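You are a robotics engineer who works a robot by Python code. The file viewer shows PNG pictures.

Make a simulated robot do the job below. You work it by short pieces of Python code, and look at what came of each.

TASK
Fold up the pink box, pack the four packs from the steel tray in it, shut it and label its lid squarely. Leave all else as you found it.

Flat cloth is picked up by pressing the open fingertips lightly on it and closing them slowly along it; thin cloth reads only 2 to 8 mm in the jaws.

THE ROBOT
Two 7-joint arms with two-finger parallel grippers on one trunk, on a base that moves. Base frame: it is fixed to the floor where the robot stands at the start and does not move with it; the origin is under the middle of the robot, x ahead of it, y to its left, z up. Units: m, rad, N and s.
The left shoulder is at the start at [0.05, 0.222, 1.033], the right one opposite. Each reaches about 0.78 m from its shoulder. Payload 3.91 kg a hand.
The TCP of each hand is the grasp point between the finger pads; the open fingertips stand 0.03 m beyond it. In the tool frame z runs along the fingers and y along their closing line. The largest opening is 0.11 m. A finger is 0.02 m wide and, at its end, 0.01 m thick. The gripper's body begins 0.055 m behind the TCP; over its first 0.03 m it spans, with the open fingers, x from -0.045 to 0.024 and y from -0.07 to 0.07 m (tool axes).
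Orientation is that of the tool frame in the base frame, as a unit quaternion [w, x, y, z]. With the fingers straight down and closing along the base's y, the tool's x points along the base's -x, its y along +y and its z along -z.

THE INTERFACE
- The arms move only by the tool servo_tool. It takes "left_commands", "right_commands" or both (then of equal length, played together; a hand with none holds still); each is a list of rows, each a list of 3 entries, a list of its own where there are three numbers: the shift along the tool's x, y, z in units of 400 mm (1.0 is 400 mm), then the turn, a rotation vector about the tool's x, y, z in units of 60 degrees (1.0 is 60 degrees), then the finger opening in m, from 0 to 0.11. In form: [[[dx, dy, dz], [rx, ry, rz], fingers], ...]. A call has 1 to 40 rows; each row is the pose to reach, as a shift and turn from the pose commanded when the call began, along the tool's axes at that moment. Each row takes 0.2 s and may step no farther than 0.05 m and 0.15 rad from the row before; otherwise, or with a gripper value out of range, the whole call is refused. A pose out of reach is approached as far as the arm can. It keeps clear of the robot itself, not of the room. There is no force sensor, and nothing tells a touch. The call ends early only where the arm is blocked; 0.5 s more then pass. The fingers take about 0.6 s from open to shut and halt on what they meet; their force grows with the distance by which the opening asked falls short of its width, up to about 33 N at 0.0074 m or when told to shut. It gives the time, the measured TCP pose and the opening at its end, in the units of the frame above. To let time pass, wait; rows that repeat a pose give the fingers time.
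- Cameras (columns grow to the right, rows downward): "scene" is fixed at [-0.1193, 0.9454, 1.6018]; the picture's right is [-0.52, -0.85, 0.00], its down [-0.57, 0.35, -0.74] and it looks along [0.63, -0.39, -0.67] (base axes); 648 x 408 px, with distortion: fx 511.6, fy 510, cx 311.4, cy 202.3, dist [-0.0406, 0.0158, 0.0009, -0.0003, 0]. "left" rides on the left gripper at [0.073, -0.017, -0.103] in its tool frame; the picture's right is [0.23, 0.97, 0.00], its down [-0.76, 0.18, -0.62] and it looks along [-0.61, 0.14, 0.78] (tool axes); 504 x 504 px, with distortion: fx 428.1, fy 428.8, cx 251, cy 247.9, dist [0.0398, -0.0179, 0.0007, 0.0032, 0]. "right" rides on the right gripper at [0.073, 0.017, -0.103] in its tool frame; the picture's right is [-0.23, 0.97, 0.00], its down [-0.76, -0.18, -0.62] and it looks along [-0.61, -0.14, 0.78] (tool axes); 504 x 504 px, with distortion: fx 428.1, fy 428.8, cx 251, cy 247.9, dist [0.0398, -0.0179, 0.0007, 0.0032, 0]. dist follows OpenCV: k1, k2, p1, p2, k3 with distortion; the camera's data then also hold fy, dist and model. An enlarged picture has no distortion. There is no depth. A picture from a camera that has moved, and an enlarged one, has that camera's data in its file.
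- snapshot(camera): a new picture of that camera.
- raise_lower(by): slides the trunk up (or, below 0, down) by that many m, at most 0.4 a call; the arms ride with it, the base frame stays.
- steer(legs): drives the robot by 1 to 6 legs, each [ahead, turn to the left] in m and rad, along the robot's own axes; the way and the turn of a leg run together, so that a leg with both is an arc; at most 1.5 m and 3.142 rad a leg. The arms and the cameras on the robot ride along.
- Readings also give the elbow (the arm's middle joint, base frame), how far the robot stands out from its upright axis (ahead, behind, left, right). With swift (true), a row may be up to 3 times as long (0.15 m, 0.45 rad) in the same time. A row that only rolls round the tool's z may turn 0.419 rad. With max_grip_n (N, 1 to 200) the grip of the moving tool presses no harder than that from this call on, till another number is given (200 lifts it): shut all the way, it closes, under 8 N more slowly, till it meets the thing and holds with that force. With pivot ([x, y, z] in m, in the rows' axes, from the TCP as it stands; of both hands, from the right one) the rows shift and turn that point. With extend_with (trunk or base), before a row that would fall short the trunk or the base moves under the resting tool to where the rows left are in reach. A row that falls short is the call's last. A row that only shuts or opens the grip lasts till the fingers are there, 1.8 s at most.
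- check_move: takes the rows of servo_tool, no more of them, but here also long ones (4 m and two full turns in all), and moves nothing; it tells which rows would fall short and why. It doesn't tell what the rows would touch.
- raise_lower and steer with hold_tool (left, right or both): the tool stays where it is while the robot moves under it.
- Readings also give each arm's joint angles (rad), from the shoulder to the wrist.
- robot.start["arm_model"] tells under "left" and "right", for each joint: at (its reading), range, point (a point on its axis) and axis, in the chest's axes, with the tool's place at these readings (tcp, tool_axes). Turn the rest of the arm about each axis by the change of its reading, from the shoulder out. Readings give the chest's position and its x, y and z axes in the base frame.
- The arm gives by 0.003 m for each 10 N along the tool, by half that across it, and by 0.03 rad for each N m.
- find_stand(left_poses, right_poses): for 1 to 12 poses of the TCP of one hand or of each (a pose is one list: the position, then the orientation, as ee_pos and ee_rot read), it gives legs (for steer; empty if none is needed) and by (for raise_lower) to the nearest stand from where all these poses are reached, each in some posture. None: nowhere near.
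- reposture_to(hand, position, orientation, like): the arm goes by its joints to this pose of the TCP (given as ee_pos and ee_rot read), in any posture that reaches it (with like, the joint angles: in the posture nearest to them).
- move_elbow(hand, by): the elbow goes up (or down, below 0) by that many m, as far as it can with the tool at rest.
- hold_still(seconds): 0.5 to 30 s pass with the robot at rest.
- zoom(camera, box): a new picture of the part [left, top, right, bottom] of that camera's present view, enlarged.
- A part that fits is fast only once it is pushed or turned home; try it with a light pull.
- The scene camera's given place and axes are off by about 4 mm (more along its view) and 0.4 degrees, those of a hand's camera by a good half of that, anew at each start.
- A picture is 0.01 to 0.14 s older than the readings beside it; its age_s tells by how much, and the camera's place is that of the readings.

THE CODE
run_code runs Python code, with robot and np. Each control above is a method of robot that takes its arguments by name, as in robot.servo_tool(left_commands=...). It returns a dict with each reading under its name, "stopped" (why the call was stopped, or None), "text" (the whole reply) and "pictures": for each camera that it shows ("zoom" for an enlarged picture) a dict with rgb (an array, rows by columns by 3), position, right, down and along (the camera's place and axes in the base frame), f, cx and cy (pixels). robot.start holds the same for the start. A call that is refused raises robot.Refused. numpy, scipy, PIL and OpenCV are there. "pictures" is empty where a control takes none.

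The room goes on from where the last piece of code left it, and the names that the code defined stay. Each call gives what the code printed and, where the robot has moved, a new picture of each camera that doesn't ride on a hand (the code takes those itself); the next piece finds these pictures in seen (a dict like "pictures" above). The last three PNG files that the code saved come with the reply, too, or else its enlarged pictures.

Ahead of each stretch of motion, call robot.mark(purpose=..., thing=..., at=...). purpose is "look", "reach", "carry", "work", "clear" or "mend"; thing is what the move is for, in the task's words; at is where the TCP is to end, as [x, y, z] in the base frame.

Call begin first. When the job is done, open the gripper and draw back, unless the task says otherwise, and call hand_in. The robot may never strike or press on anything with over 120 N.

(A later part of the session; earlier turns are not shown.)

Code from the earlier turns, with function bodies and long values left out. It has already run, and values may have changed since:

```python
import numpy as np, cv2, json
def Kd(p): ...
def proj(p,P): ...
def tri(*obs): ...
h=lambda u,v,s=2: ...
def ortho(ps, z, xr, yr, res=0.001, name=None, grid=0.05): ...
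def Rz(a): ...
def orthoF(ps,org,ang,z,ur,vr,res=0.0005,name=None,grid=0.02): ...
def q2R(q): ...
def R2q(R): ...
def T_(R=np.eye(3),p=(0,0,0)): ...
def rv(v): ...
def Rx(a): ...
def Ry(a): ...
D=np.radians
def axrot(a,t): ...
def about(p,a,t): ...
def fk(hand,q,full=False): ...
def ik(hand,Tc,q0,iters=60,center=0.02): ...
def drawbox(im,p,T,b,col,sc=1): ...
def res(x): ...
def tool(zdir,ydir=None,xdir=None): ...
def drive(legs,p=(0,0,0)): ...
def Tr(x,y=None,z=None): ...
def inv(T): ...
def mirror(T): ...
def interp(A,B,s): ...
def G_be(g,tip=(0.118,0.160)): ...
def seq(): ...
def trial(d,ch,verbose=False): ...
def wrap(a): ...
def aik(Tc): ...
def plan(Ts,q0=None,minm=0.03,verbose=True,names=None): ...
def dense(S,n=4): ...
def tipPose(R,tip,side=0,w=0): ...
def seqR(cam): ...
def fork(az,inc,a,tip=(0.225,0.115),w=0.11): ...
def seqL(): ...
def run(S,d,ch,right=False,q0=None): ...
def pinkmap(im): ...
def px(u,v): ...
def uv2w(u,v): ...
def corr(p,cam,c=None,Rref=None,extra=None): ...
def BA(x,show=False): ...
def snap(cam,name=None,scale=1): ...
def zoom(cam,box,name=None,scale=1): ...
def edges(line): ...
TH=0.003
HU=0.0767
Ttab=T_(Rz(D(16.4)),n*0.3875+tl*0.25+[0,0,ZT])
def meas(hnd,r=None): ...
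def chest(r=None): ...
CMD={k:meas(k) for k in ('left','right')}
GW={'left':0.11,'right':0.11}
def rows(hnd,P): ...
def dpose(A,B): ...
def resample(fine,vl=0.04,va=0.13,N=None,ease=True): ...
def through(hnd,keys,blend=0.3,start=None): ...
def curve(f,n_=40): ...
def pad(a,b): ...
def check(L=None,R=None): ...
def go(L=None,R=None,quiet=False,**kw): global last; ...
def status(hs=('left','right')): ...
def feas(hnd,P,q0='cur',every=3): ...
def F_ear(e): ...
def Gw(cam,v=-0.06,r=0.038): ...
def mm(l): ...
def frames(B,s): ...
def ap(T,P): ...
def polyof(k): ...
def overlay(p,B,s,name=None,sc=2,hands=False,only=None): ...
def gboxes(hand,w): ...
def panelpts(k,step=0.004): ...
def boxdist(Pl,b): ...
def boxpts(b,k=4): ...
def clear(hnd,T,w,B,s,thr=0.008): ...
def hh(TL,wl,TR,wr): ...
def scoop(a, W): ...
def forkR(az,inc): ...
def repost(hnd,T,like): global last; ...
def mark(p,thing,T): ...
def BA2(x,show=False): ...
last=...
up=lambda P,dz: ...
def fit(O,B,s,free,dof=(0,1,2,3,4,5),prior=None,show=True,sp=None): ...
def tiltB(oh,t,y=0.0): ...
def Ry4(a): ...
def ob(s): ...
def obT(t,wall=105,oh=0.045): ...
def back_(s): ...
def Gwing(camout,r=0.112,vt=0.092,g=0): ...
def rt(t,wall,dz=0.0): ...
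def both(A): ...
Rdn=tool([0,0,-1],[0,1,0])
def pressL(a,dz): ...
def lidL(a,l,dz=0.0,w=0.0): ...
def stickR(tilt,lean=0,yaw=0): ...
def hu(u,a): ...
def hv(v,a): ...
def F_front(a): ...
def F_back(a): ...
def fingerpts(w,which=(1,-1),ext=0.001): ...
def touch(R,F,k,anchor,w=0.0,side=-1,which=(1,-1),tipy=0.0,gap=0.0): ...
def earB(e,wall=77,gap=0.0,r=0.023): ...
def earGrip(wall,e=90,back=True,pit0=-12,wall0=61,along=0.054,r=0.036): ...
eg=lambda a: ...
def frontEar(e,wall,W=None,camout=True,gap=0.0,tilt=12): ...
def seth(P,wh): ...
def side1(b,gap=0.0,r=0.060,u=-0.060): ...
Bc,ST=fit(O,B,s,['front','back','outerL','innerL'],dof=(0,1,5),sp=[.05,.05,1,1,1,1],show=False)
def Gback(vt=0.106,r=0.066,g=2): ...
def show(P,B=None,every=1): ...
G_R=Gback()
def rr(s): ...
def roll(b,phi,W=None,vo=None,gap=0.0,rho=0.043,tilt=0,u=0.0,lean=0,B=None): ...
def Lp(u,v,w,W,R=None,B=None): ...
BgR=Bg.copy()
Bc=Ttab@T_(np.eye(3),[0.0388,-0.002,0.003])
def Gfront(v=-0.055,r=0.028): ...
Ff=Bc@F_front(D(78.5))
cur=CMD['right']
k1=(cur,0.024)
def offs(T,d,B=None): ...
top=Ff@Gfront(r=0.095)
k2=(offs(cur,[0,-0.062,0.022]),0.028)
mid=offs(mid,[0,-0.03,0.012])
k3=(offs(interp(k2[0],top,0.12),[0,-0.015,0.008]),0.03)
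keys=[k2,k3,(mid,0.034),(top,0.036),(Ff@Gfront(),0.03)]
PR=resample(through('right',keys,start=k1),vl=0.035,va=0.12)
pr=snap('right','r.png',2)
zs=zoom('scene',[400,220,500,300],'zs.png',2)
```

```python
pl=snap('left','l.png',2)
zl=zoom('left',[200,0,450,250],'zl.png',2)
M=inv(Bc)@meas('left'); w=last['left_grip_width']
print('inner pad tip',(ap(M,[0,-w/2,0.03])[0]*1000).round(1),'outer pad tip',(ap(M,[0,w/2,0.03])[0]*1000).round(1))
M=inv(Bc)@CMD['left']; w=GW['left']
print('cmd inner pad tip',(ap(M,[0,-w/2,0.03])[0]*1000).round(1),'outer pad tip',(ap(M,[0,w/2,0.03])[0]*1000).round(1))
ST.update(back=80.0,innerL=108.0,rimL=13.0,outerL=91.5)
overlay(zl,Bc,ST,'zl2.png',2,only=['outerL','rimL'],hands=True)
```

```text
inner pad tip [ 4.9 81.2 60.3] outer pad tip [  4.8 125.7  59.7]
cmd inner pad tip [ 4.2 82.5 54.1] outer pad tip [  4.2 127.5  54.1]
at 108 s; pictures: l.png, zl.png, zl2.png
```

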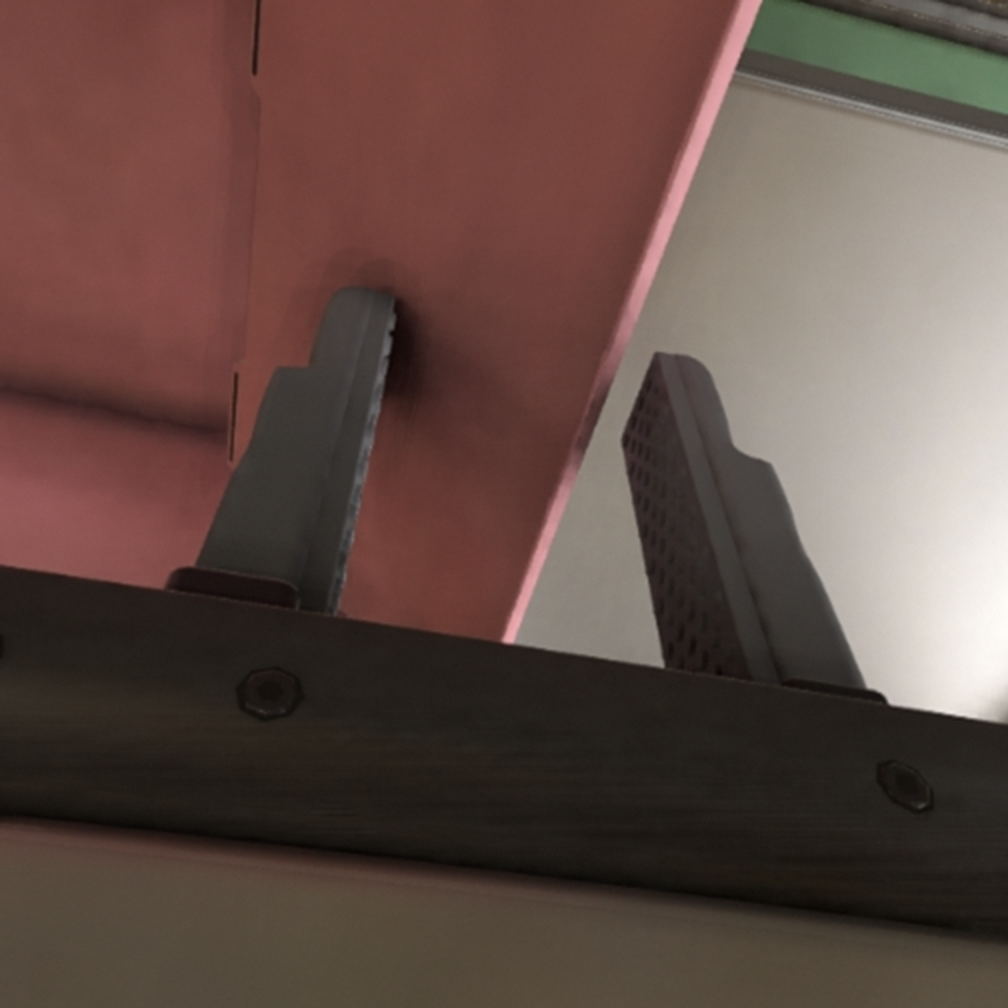

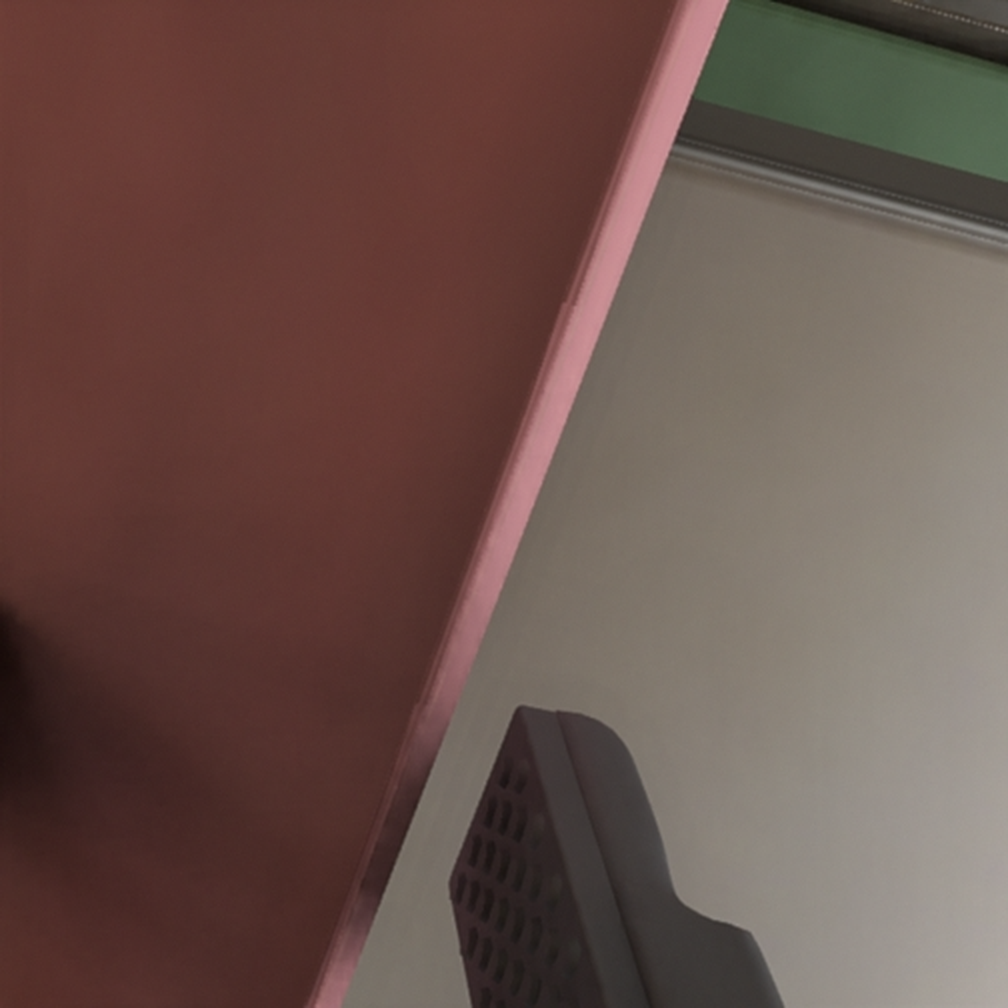

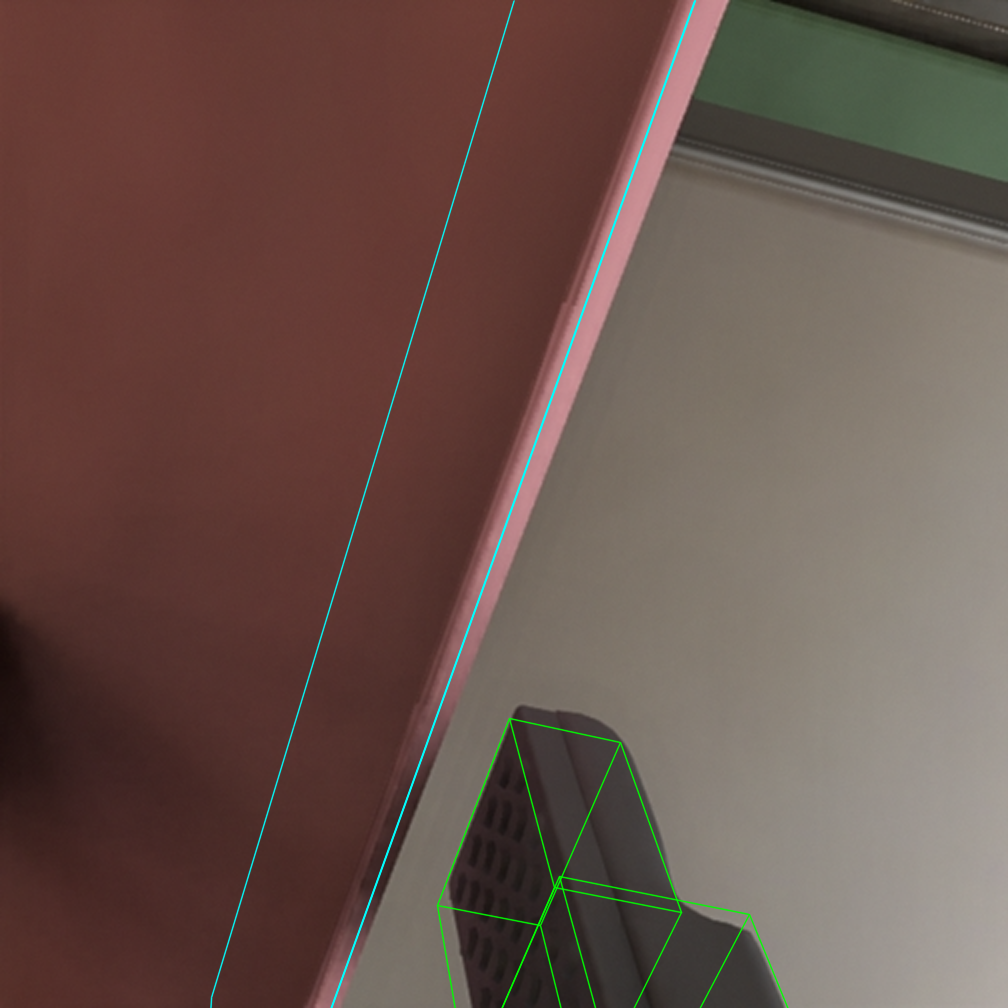

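```python
RV=Bc[:3,:3]@Rdn
def LW(vi,vo,hh_,u=0.0042):
    return (tipPose(RV,ap(Bc,[u,(vi+vo)/2,hh_])[0]),float(vo-vi))
R89=BgR@F_back(D(89.7))@G_R
mark('mend','pink box',R89)
go(R=[(R89,0.0),(R89,0.0)],quiet=True)
go(L=[LW(0.0815,0.1225,0.0538),LW(0.0805,0.1175,0.0535)])
go(R=[(R89,0.013)])
status(['left'])
ST['back']=89.5
zs=zoom('scene',[330,50,570,310],'zs.png',2); pr=snap('right','r.png',2)
overlay(pr,Bc,ST,'r.png',2,only=['floor','front','back','lid','wingR','ebR','ebL']); overlay(zs,Bc,ST,'zs.png',2,only=['floor','front','back','lid','tuck','wingL'])
```

```text
left t=109.9 err mm (table axes) [ 0.5 -1.   4. ] rot deg [-0.1  0.   0. ] w 0.0372 q [ 1.58  0.51 -1.47  1.72  1.59 -1.67  1.19] chest z 1.1442
right t=110.9 err mm (table axes) [ 0.1 -0.7 -0.6] rot deg [ 0.1 -0.1  0.1] w 0.0125 q [ 1.3   0.85 -1.74  1.27  0.1   1.13 -2.  ] chest z 1.1441
left t=110.9 err mm (table axes) [ 0.7 -1.2  3.6] rot deg [0. 0. 0.] w 0.0373 q [ 1.58  0.51 -1.47  1.72  1.59 -1.67  1.19] chest z 1.1441
at 111 s; pictures: scene, r.png, zs.png
```

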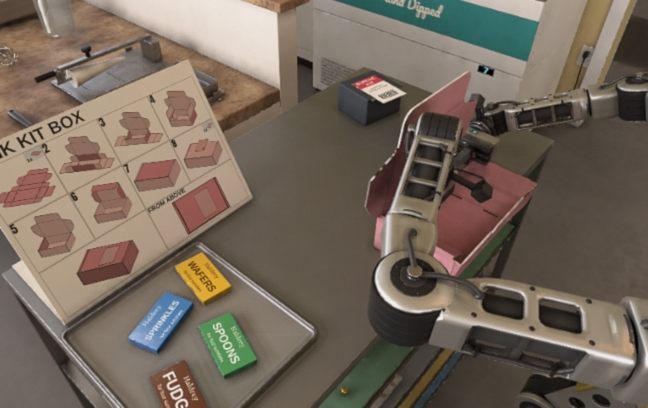

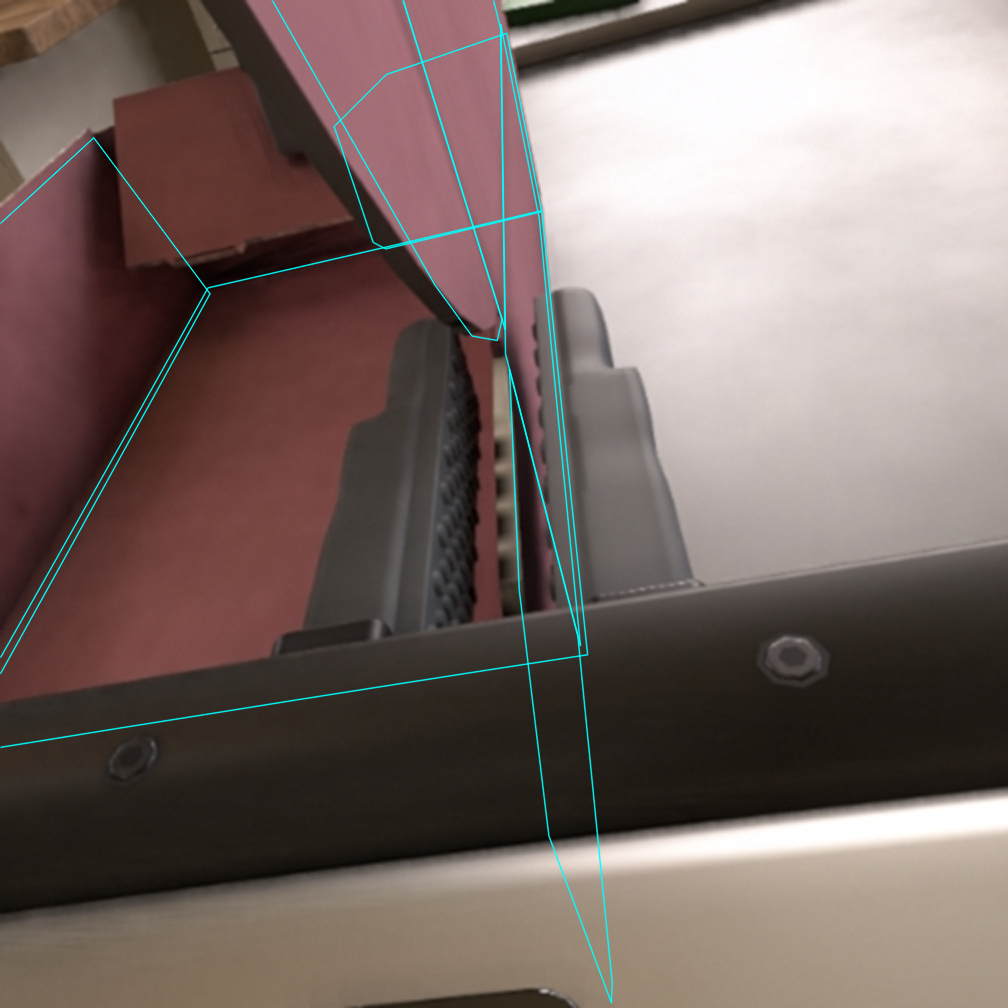

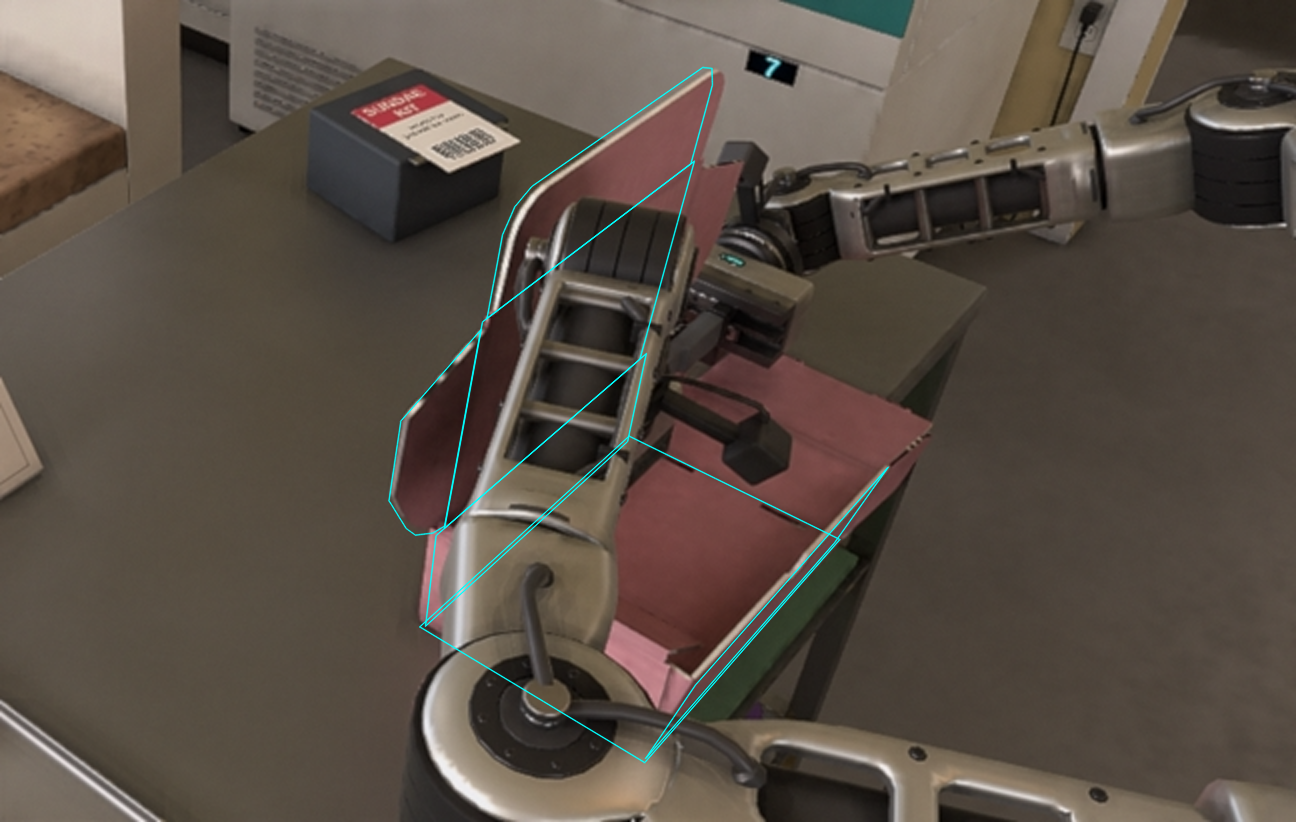

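```python
VF=-0.068
Ff=Bc@F_front(D(78.5))
cur=CMD['right']
top=Ff@Gfront(v=VF,r=0.095)
k2=(offs(cur,[0,-0.062,0.022]),0.028)
mid=offs(interp(k2[0],top,0.5),[0,-0.026,0.012])
k3=(offs(interp(k2[0],top,0.12),[0,-0.017,0.008]),0.03)
keys=[(offs(cur,[0,-0.012,0]),0.026),k2,k3,(mid,0.034),(top,0.036),(Ff@Gfront(v=VF),0.028)]
PR=resample(through('right',keys),vl=0.04,va=0.135)
for T,w in PR: print(clear('right',T,w,Bc,dict(ST,lid=5),0.006),'%.0f'%(hh(meas('left'),0.037,T,w)*1000),end='; ')
PL=[LW(0.0803,0.1173,0.052)]
check(PL,PR)
mark('reach','pink box',PR[-1][0])
go(PL,PR)
zs=zoom('scene',[330,50,570,310],'zs.png',2); pr=snap('right','r.png',2)
overlay(pr,Bc,ST,'r.png',2,only=['floor','front','back','lid','efL','ebL','innerL']); overlay(zs,Bc,ST,'zs.png',2,only=['floor','front','back','lid','tuck','wingL'])
```

```text
[] 173; [] 201; [] 208; [] 202; [] 194; [] 186; [] 179; [] 170; [] 161; [] 145; [] 115; [] 85; [] 60; [] 33; [] 29; [] 29; every row is in reach
left t=114.6 err mm (table axes) [ 1.4 -0.5  1.5] rot deg [-0.1  0.   0. ] w 0.0371 q [ 1.58  0.51 -1.47  1.72  1.59 -1.67  1.19] chest z 1.1413
right t=114.6 err mm (table axes) [-1.4  0.4 -1.3] rot deg [-0.  -0.1  0.1] w 0.0276 q [ 2.24  0.35 -2.21  2.24 -1.48  0.96  0.16] chest z 1.1413
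at 115 s; pictures: scene, r.png, zs.png
```

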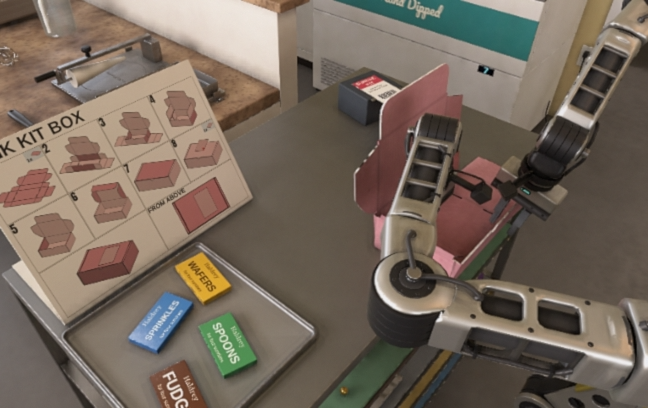

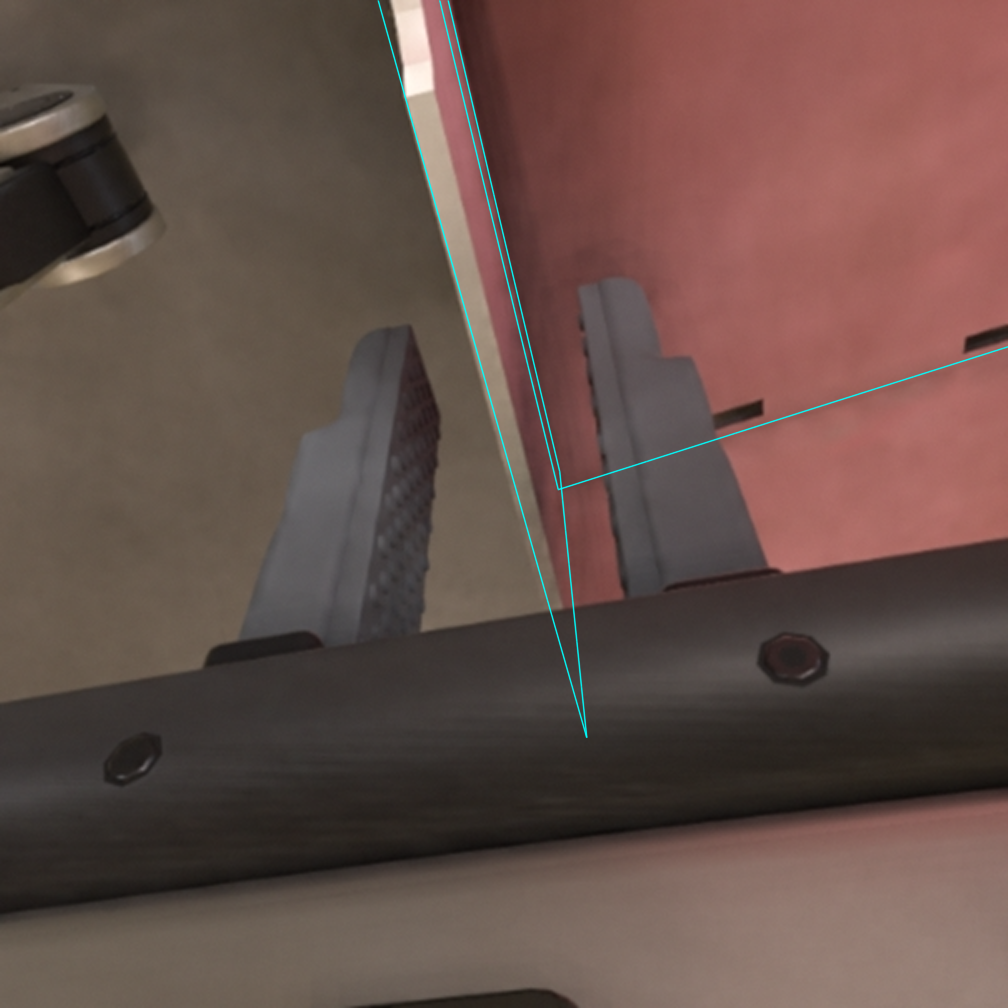

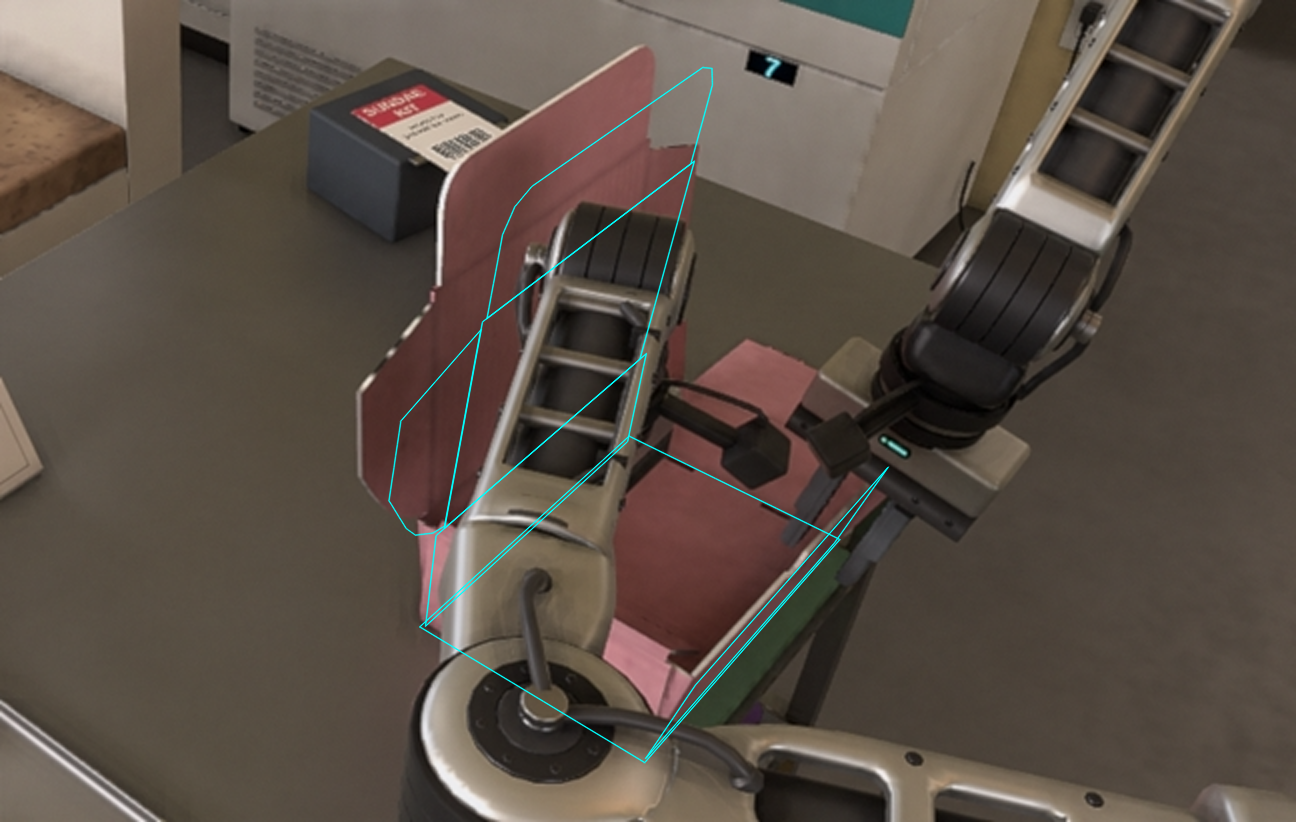

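```python
zs=zoom('scene',[400,220,500,300],'zs.png',2)
z3=zoom('scene',[360,185,440,260],'zs3.png',2)
pl=snap('left','l.png',2)
```

```text
at 115 s; pictures: zs.png, zs3.png, l.png
```

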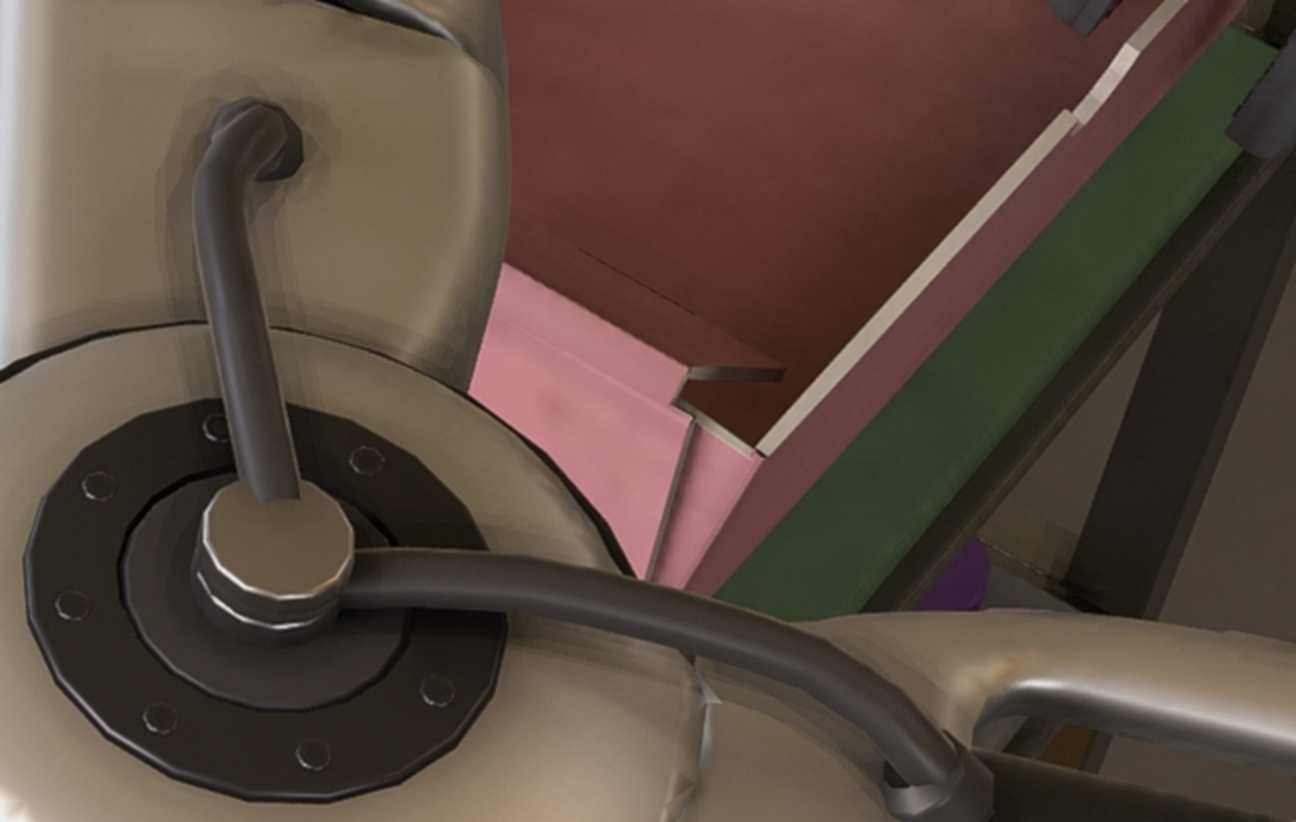

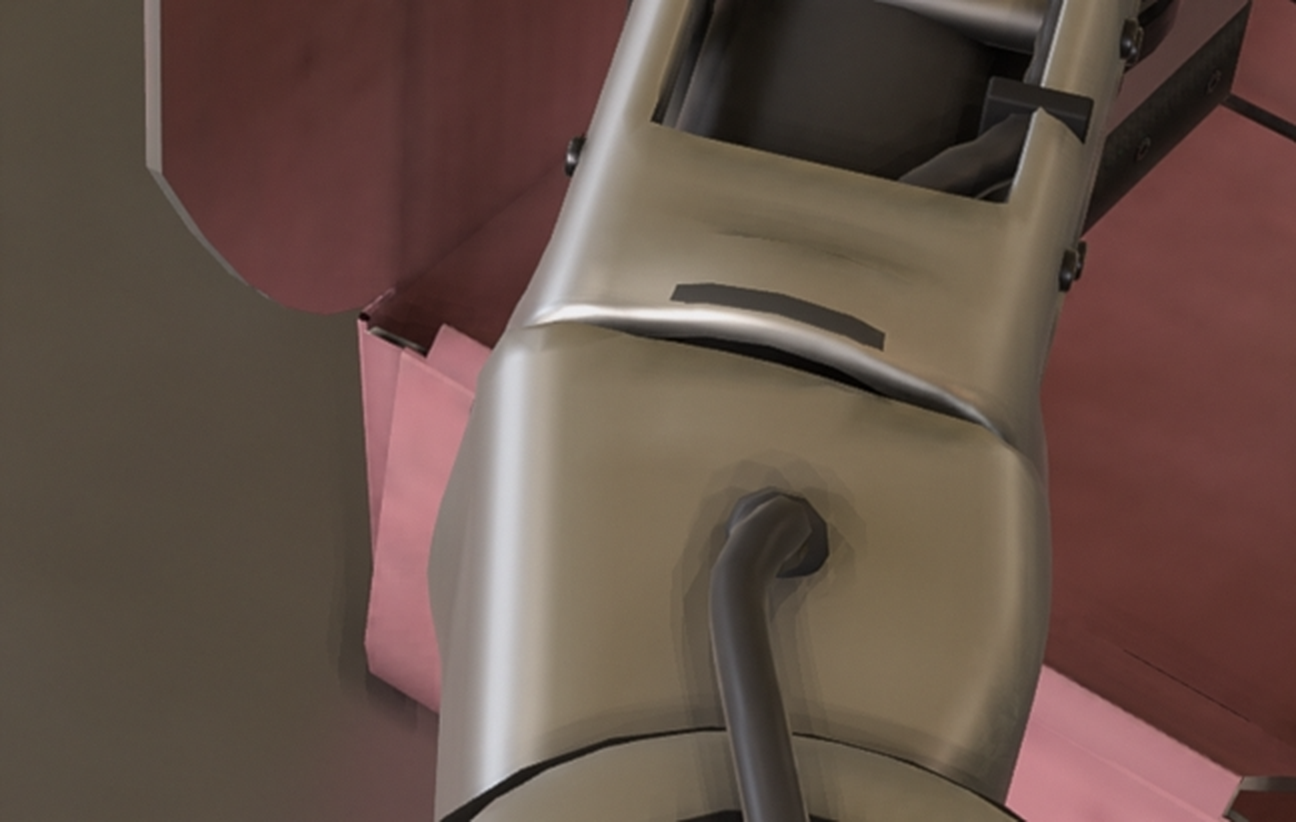

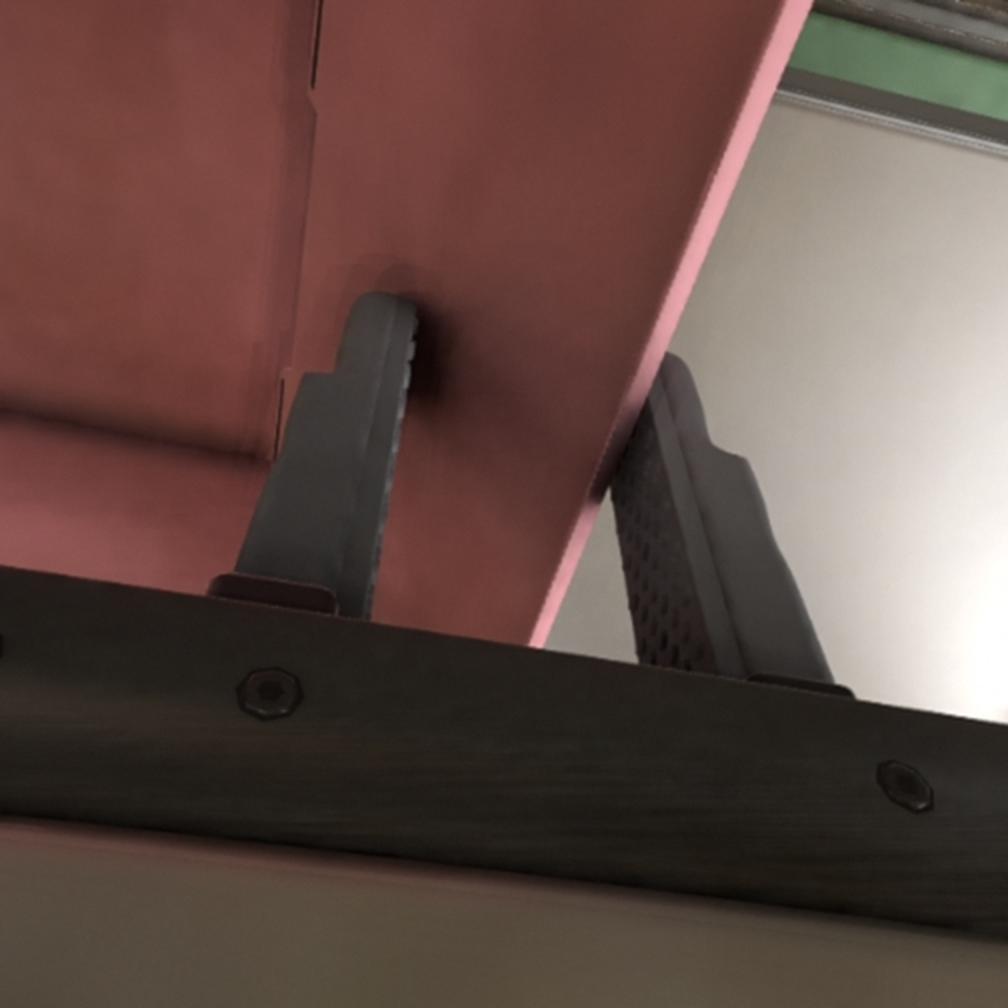

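```python
Bc=Ttab@T_(np.eye(3),[0.0388,-0.0035,0.003])
PR=[(Bc@F_front(D(80.3))@Gfront(v=VF+0.0015),0.012),(Bc@F_front(D(80.3))@Gfront(v=VF+0.0015),0.0)]+[(Bc@F_front(D(a))@Gfront(v=VF+0.0015),0.0) for a in (81,83.5,86.5,89,90)]
mark('work','pink box',PR[-1][0])
go(R=PR); status(['left'])
ST.update(front=90.0,back=80.5,rimL=15.0,innerL=115.0,outerL=91.5)
zs=zoom('scene',[400,220,500,300],'zs.png',2)
z3=zoom('scene',[330,50,570,310],'zs3.png',2); overlay(z3,Bc,ST,'zs3.png',2,only=['floor','front','back','lid','tuck','wingL','wingR','outerR','innerR','ebR'])
pr=snap('right','r.png',2); overlay(pr,Bc,ST,'r.png',2)
```

```text
right t=116.2 err mm (table axes) [-1.   0.1  0.4] rot deg [ 0.4 -0.3 -0.1] w 0.0024 q [ 2.15  0.4  -2.17  2.07 -1.22  1.03 -0.14] chest z 1.1414
left t=116.2 err mm (table axes) [0.8 0.1 1.5] rot deg [0. 0. 0.] w 0.037 q [ 1.58  0.51 -1.47  1.72  1.59 -1.67  1.19] chest z 1.1414
at 116 s; pictures: scene, zs.png, zs3.png, r.png
```

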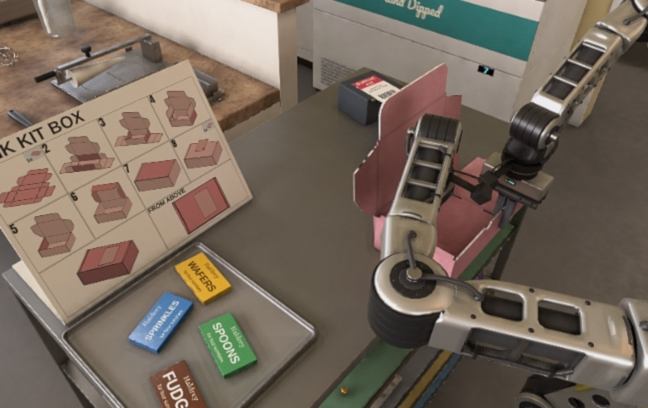

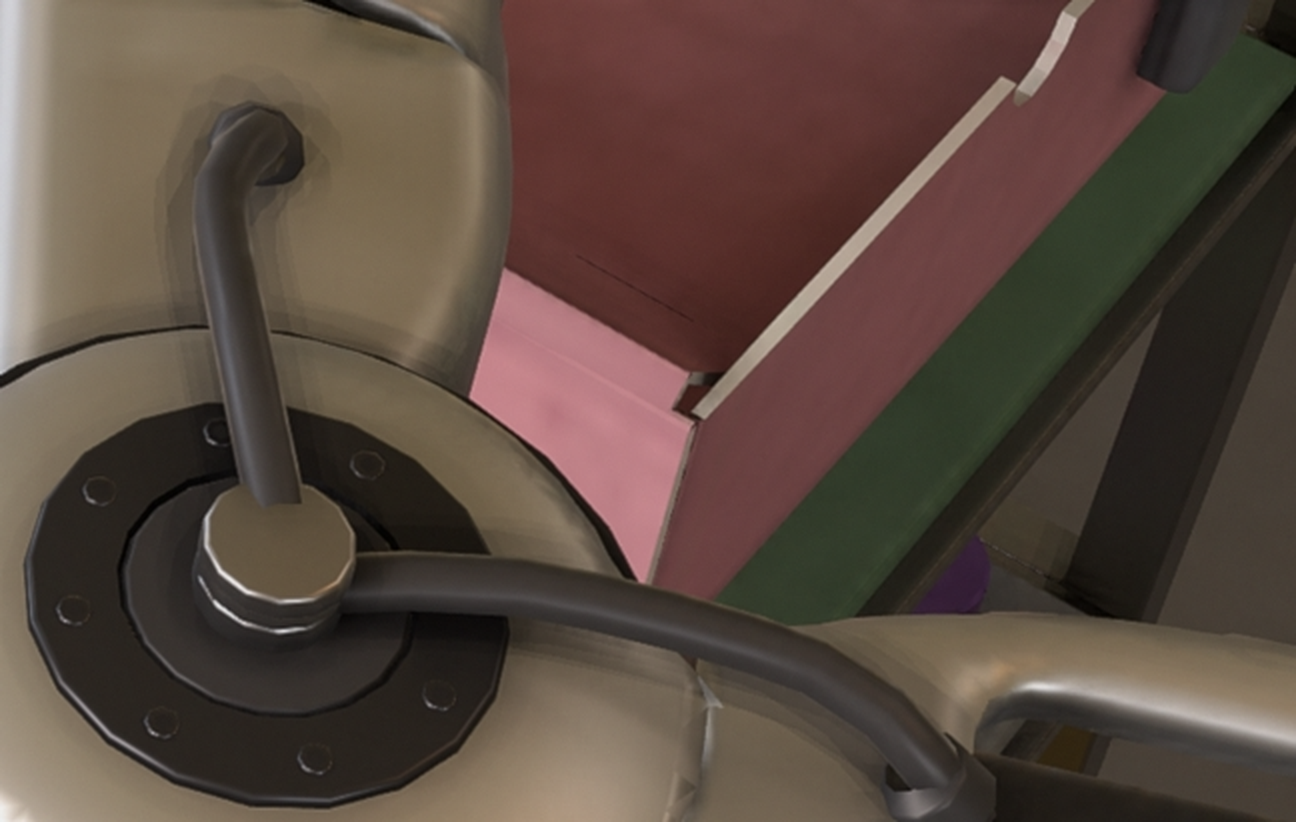

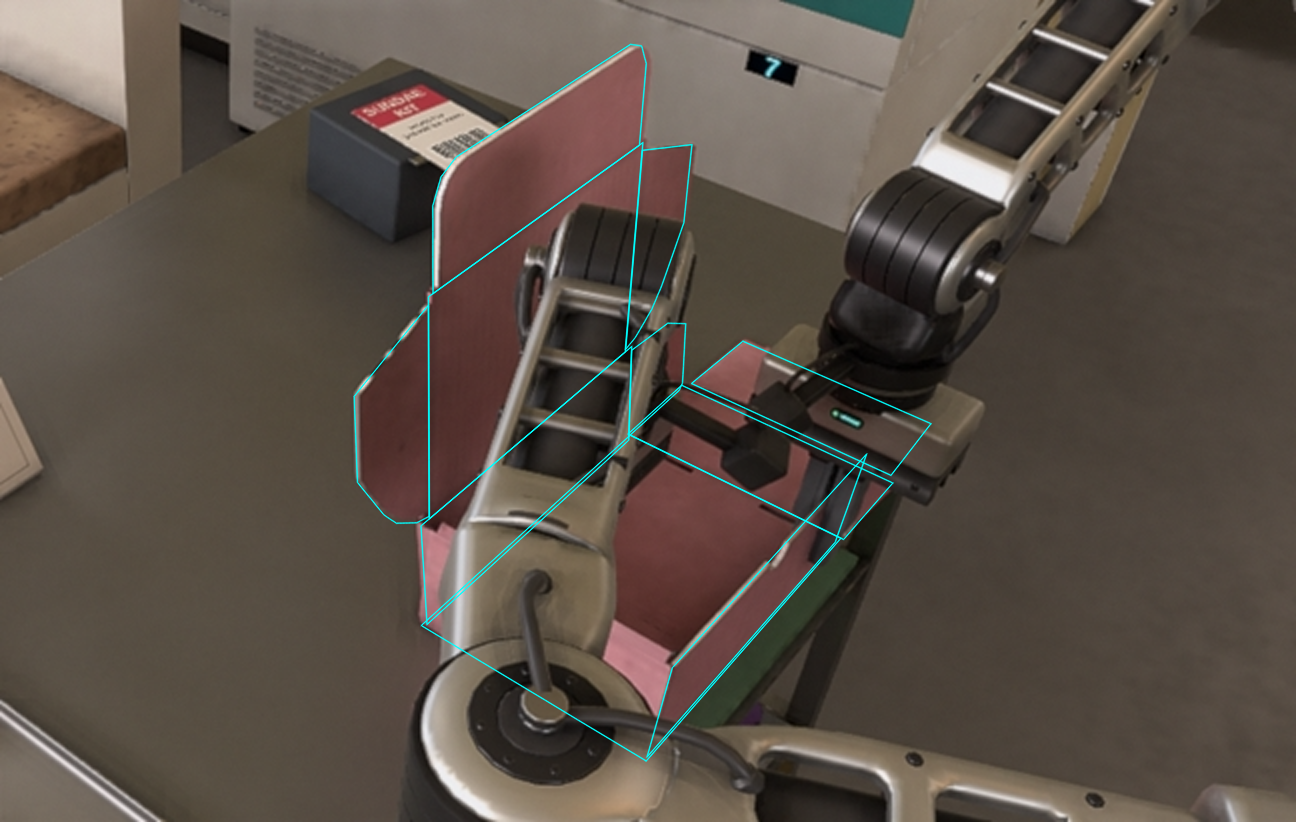

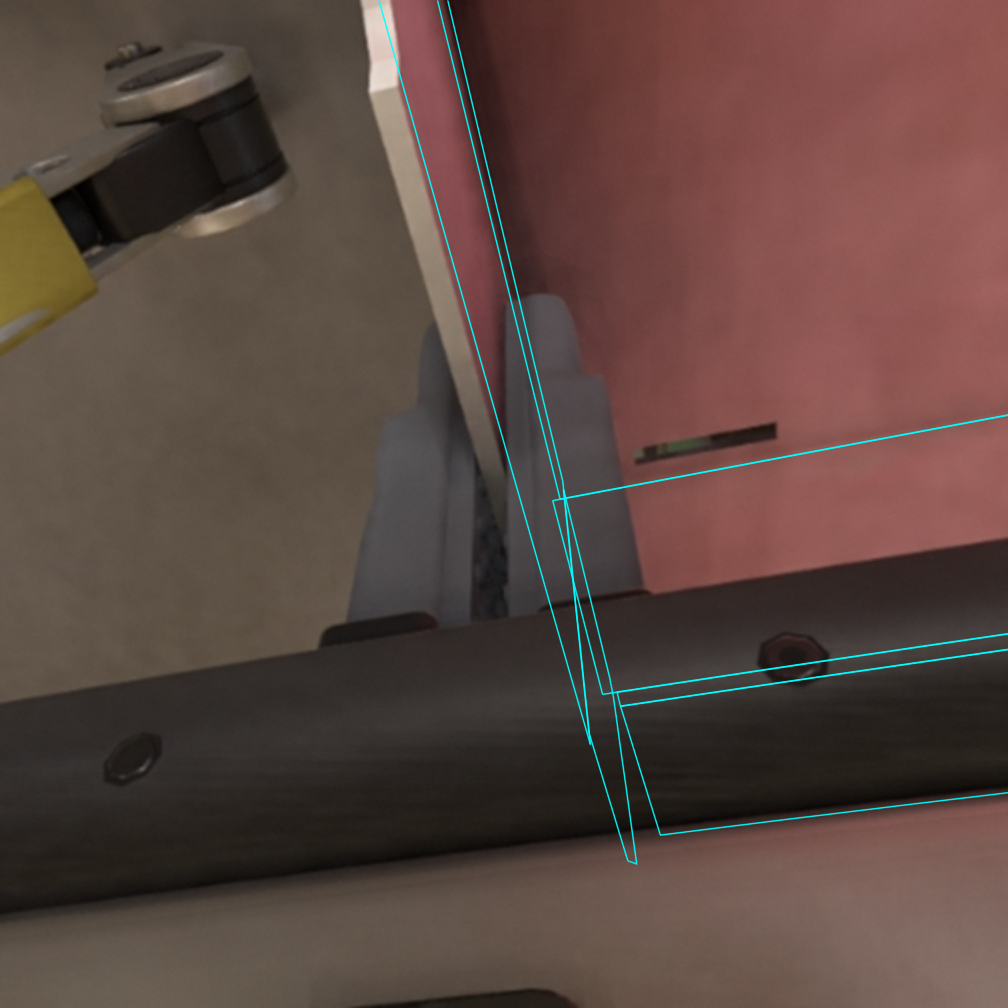

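```python
print((ap(inv(Bc)@CMD['left'],[0,-GW['left']/2,0.03])[0]*1000).round(1),GW['left'])
PL=[LW(0.0810,0.1180,0.049),LW(0.0803,0.1173,0.046)]
mark('work','pink box',PL[-1][0])
go(L=PL); status(['right'])
ST.update(back=81.3)
z3=zoom('scene',[360,185,440,260],'zs3.png',2)
zs=zoom('scene',[400,220,500,300],'zs.png',2)
z4=zoom('scene',[330,50,570,310],'zs4.png',2); overlay(z4,Bc,ST,'zs4.png',2,only=['floor','front','back','lid','tuck','wingL','wingR','outerR','innerR','ebR'])
```

```text
[ 4.2 81.8 52. ] 0.037000000000000005
left t=117.0 err mm (table axes) [1.7 1.9 2.5] rot deg [ 0.1 -0.   0.2] w 0.0376 q [ 1.57  0.51 -1.48  1.72  1.58 -1.66  1.19] chest z 1.1415
right t=117.0 err mm (table axes) [-1.   0.1  0.4] rot deg [ 0.4 -0.4 -0.3] w 0.0024 q [ 2.15  0.4  -2.17  2.06 -1.22  1.03 -0.14] chest z 1.1415
at 117 s; pictures: scene, zs3.png, zs.png, zs4.png
```

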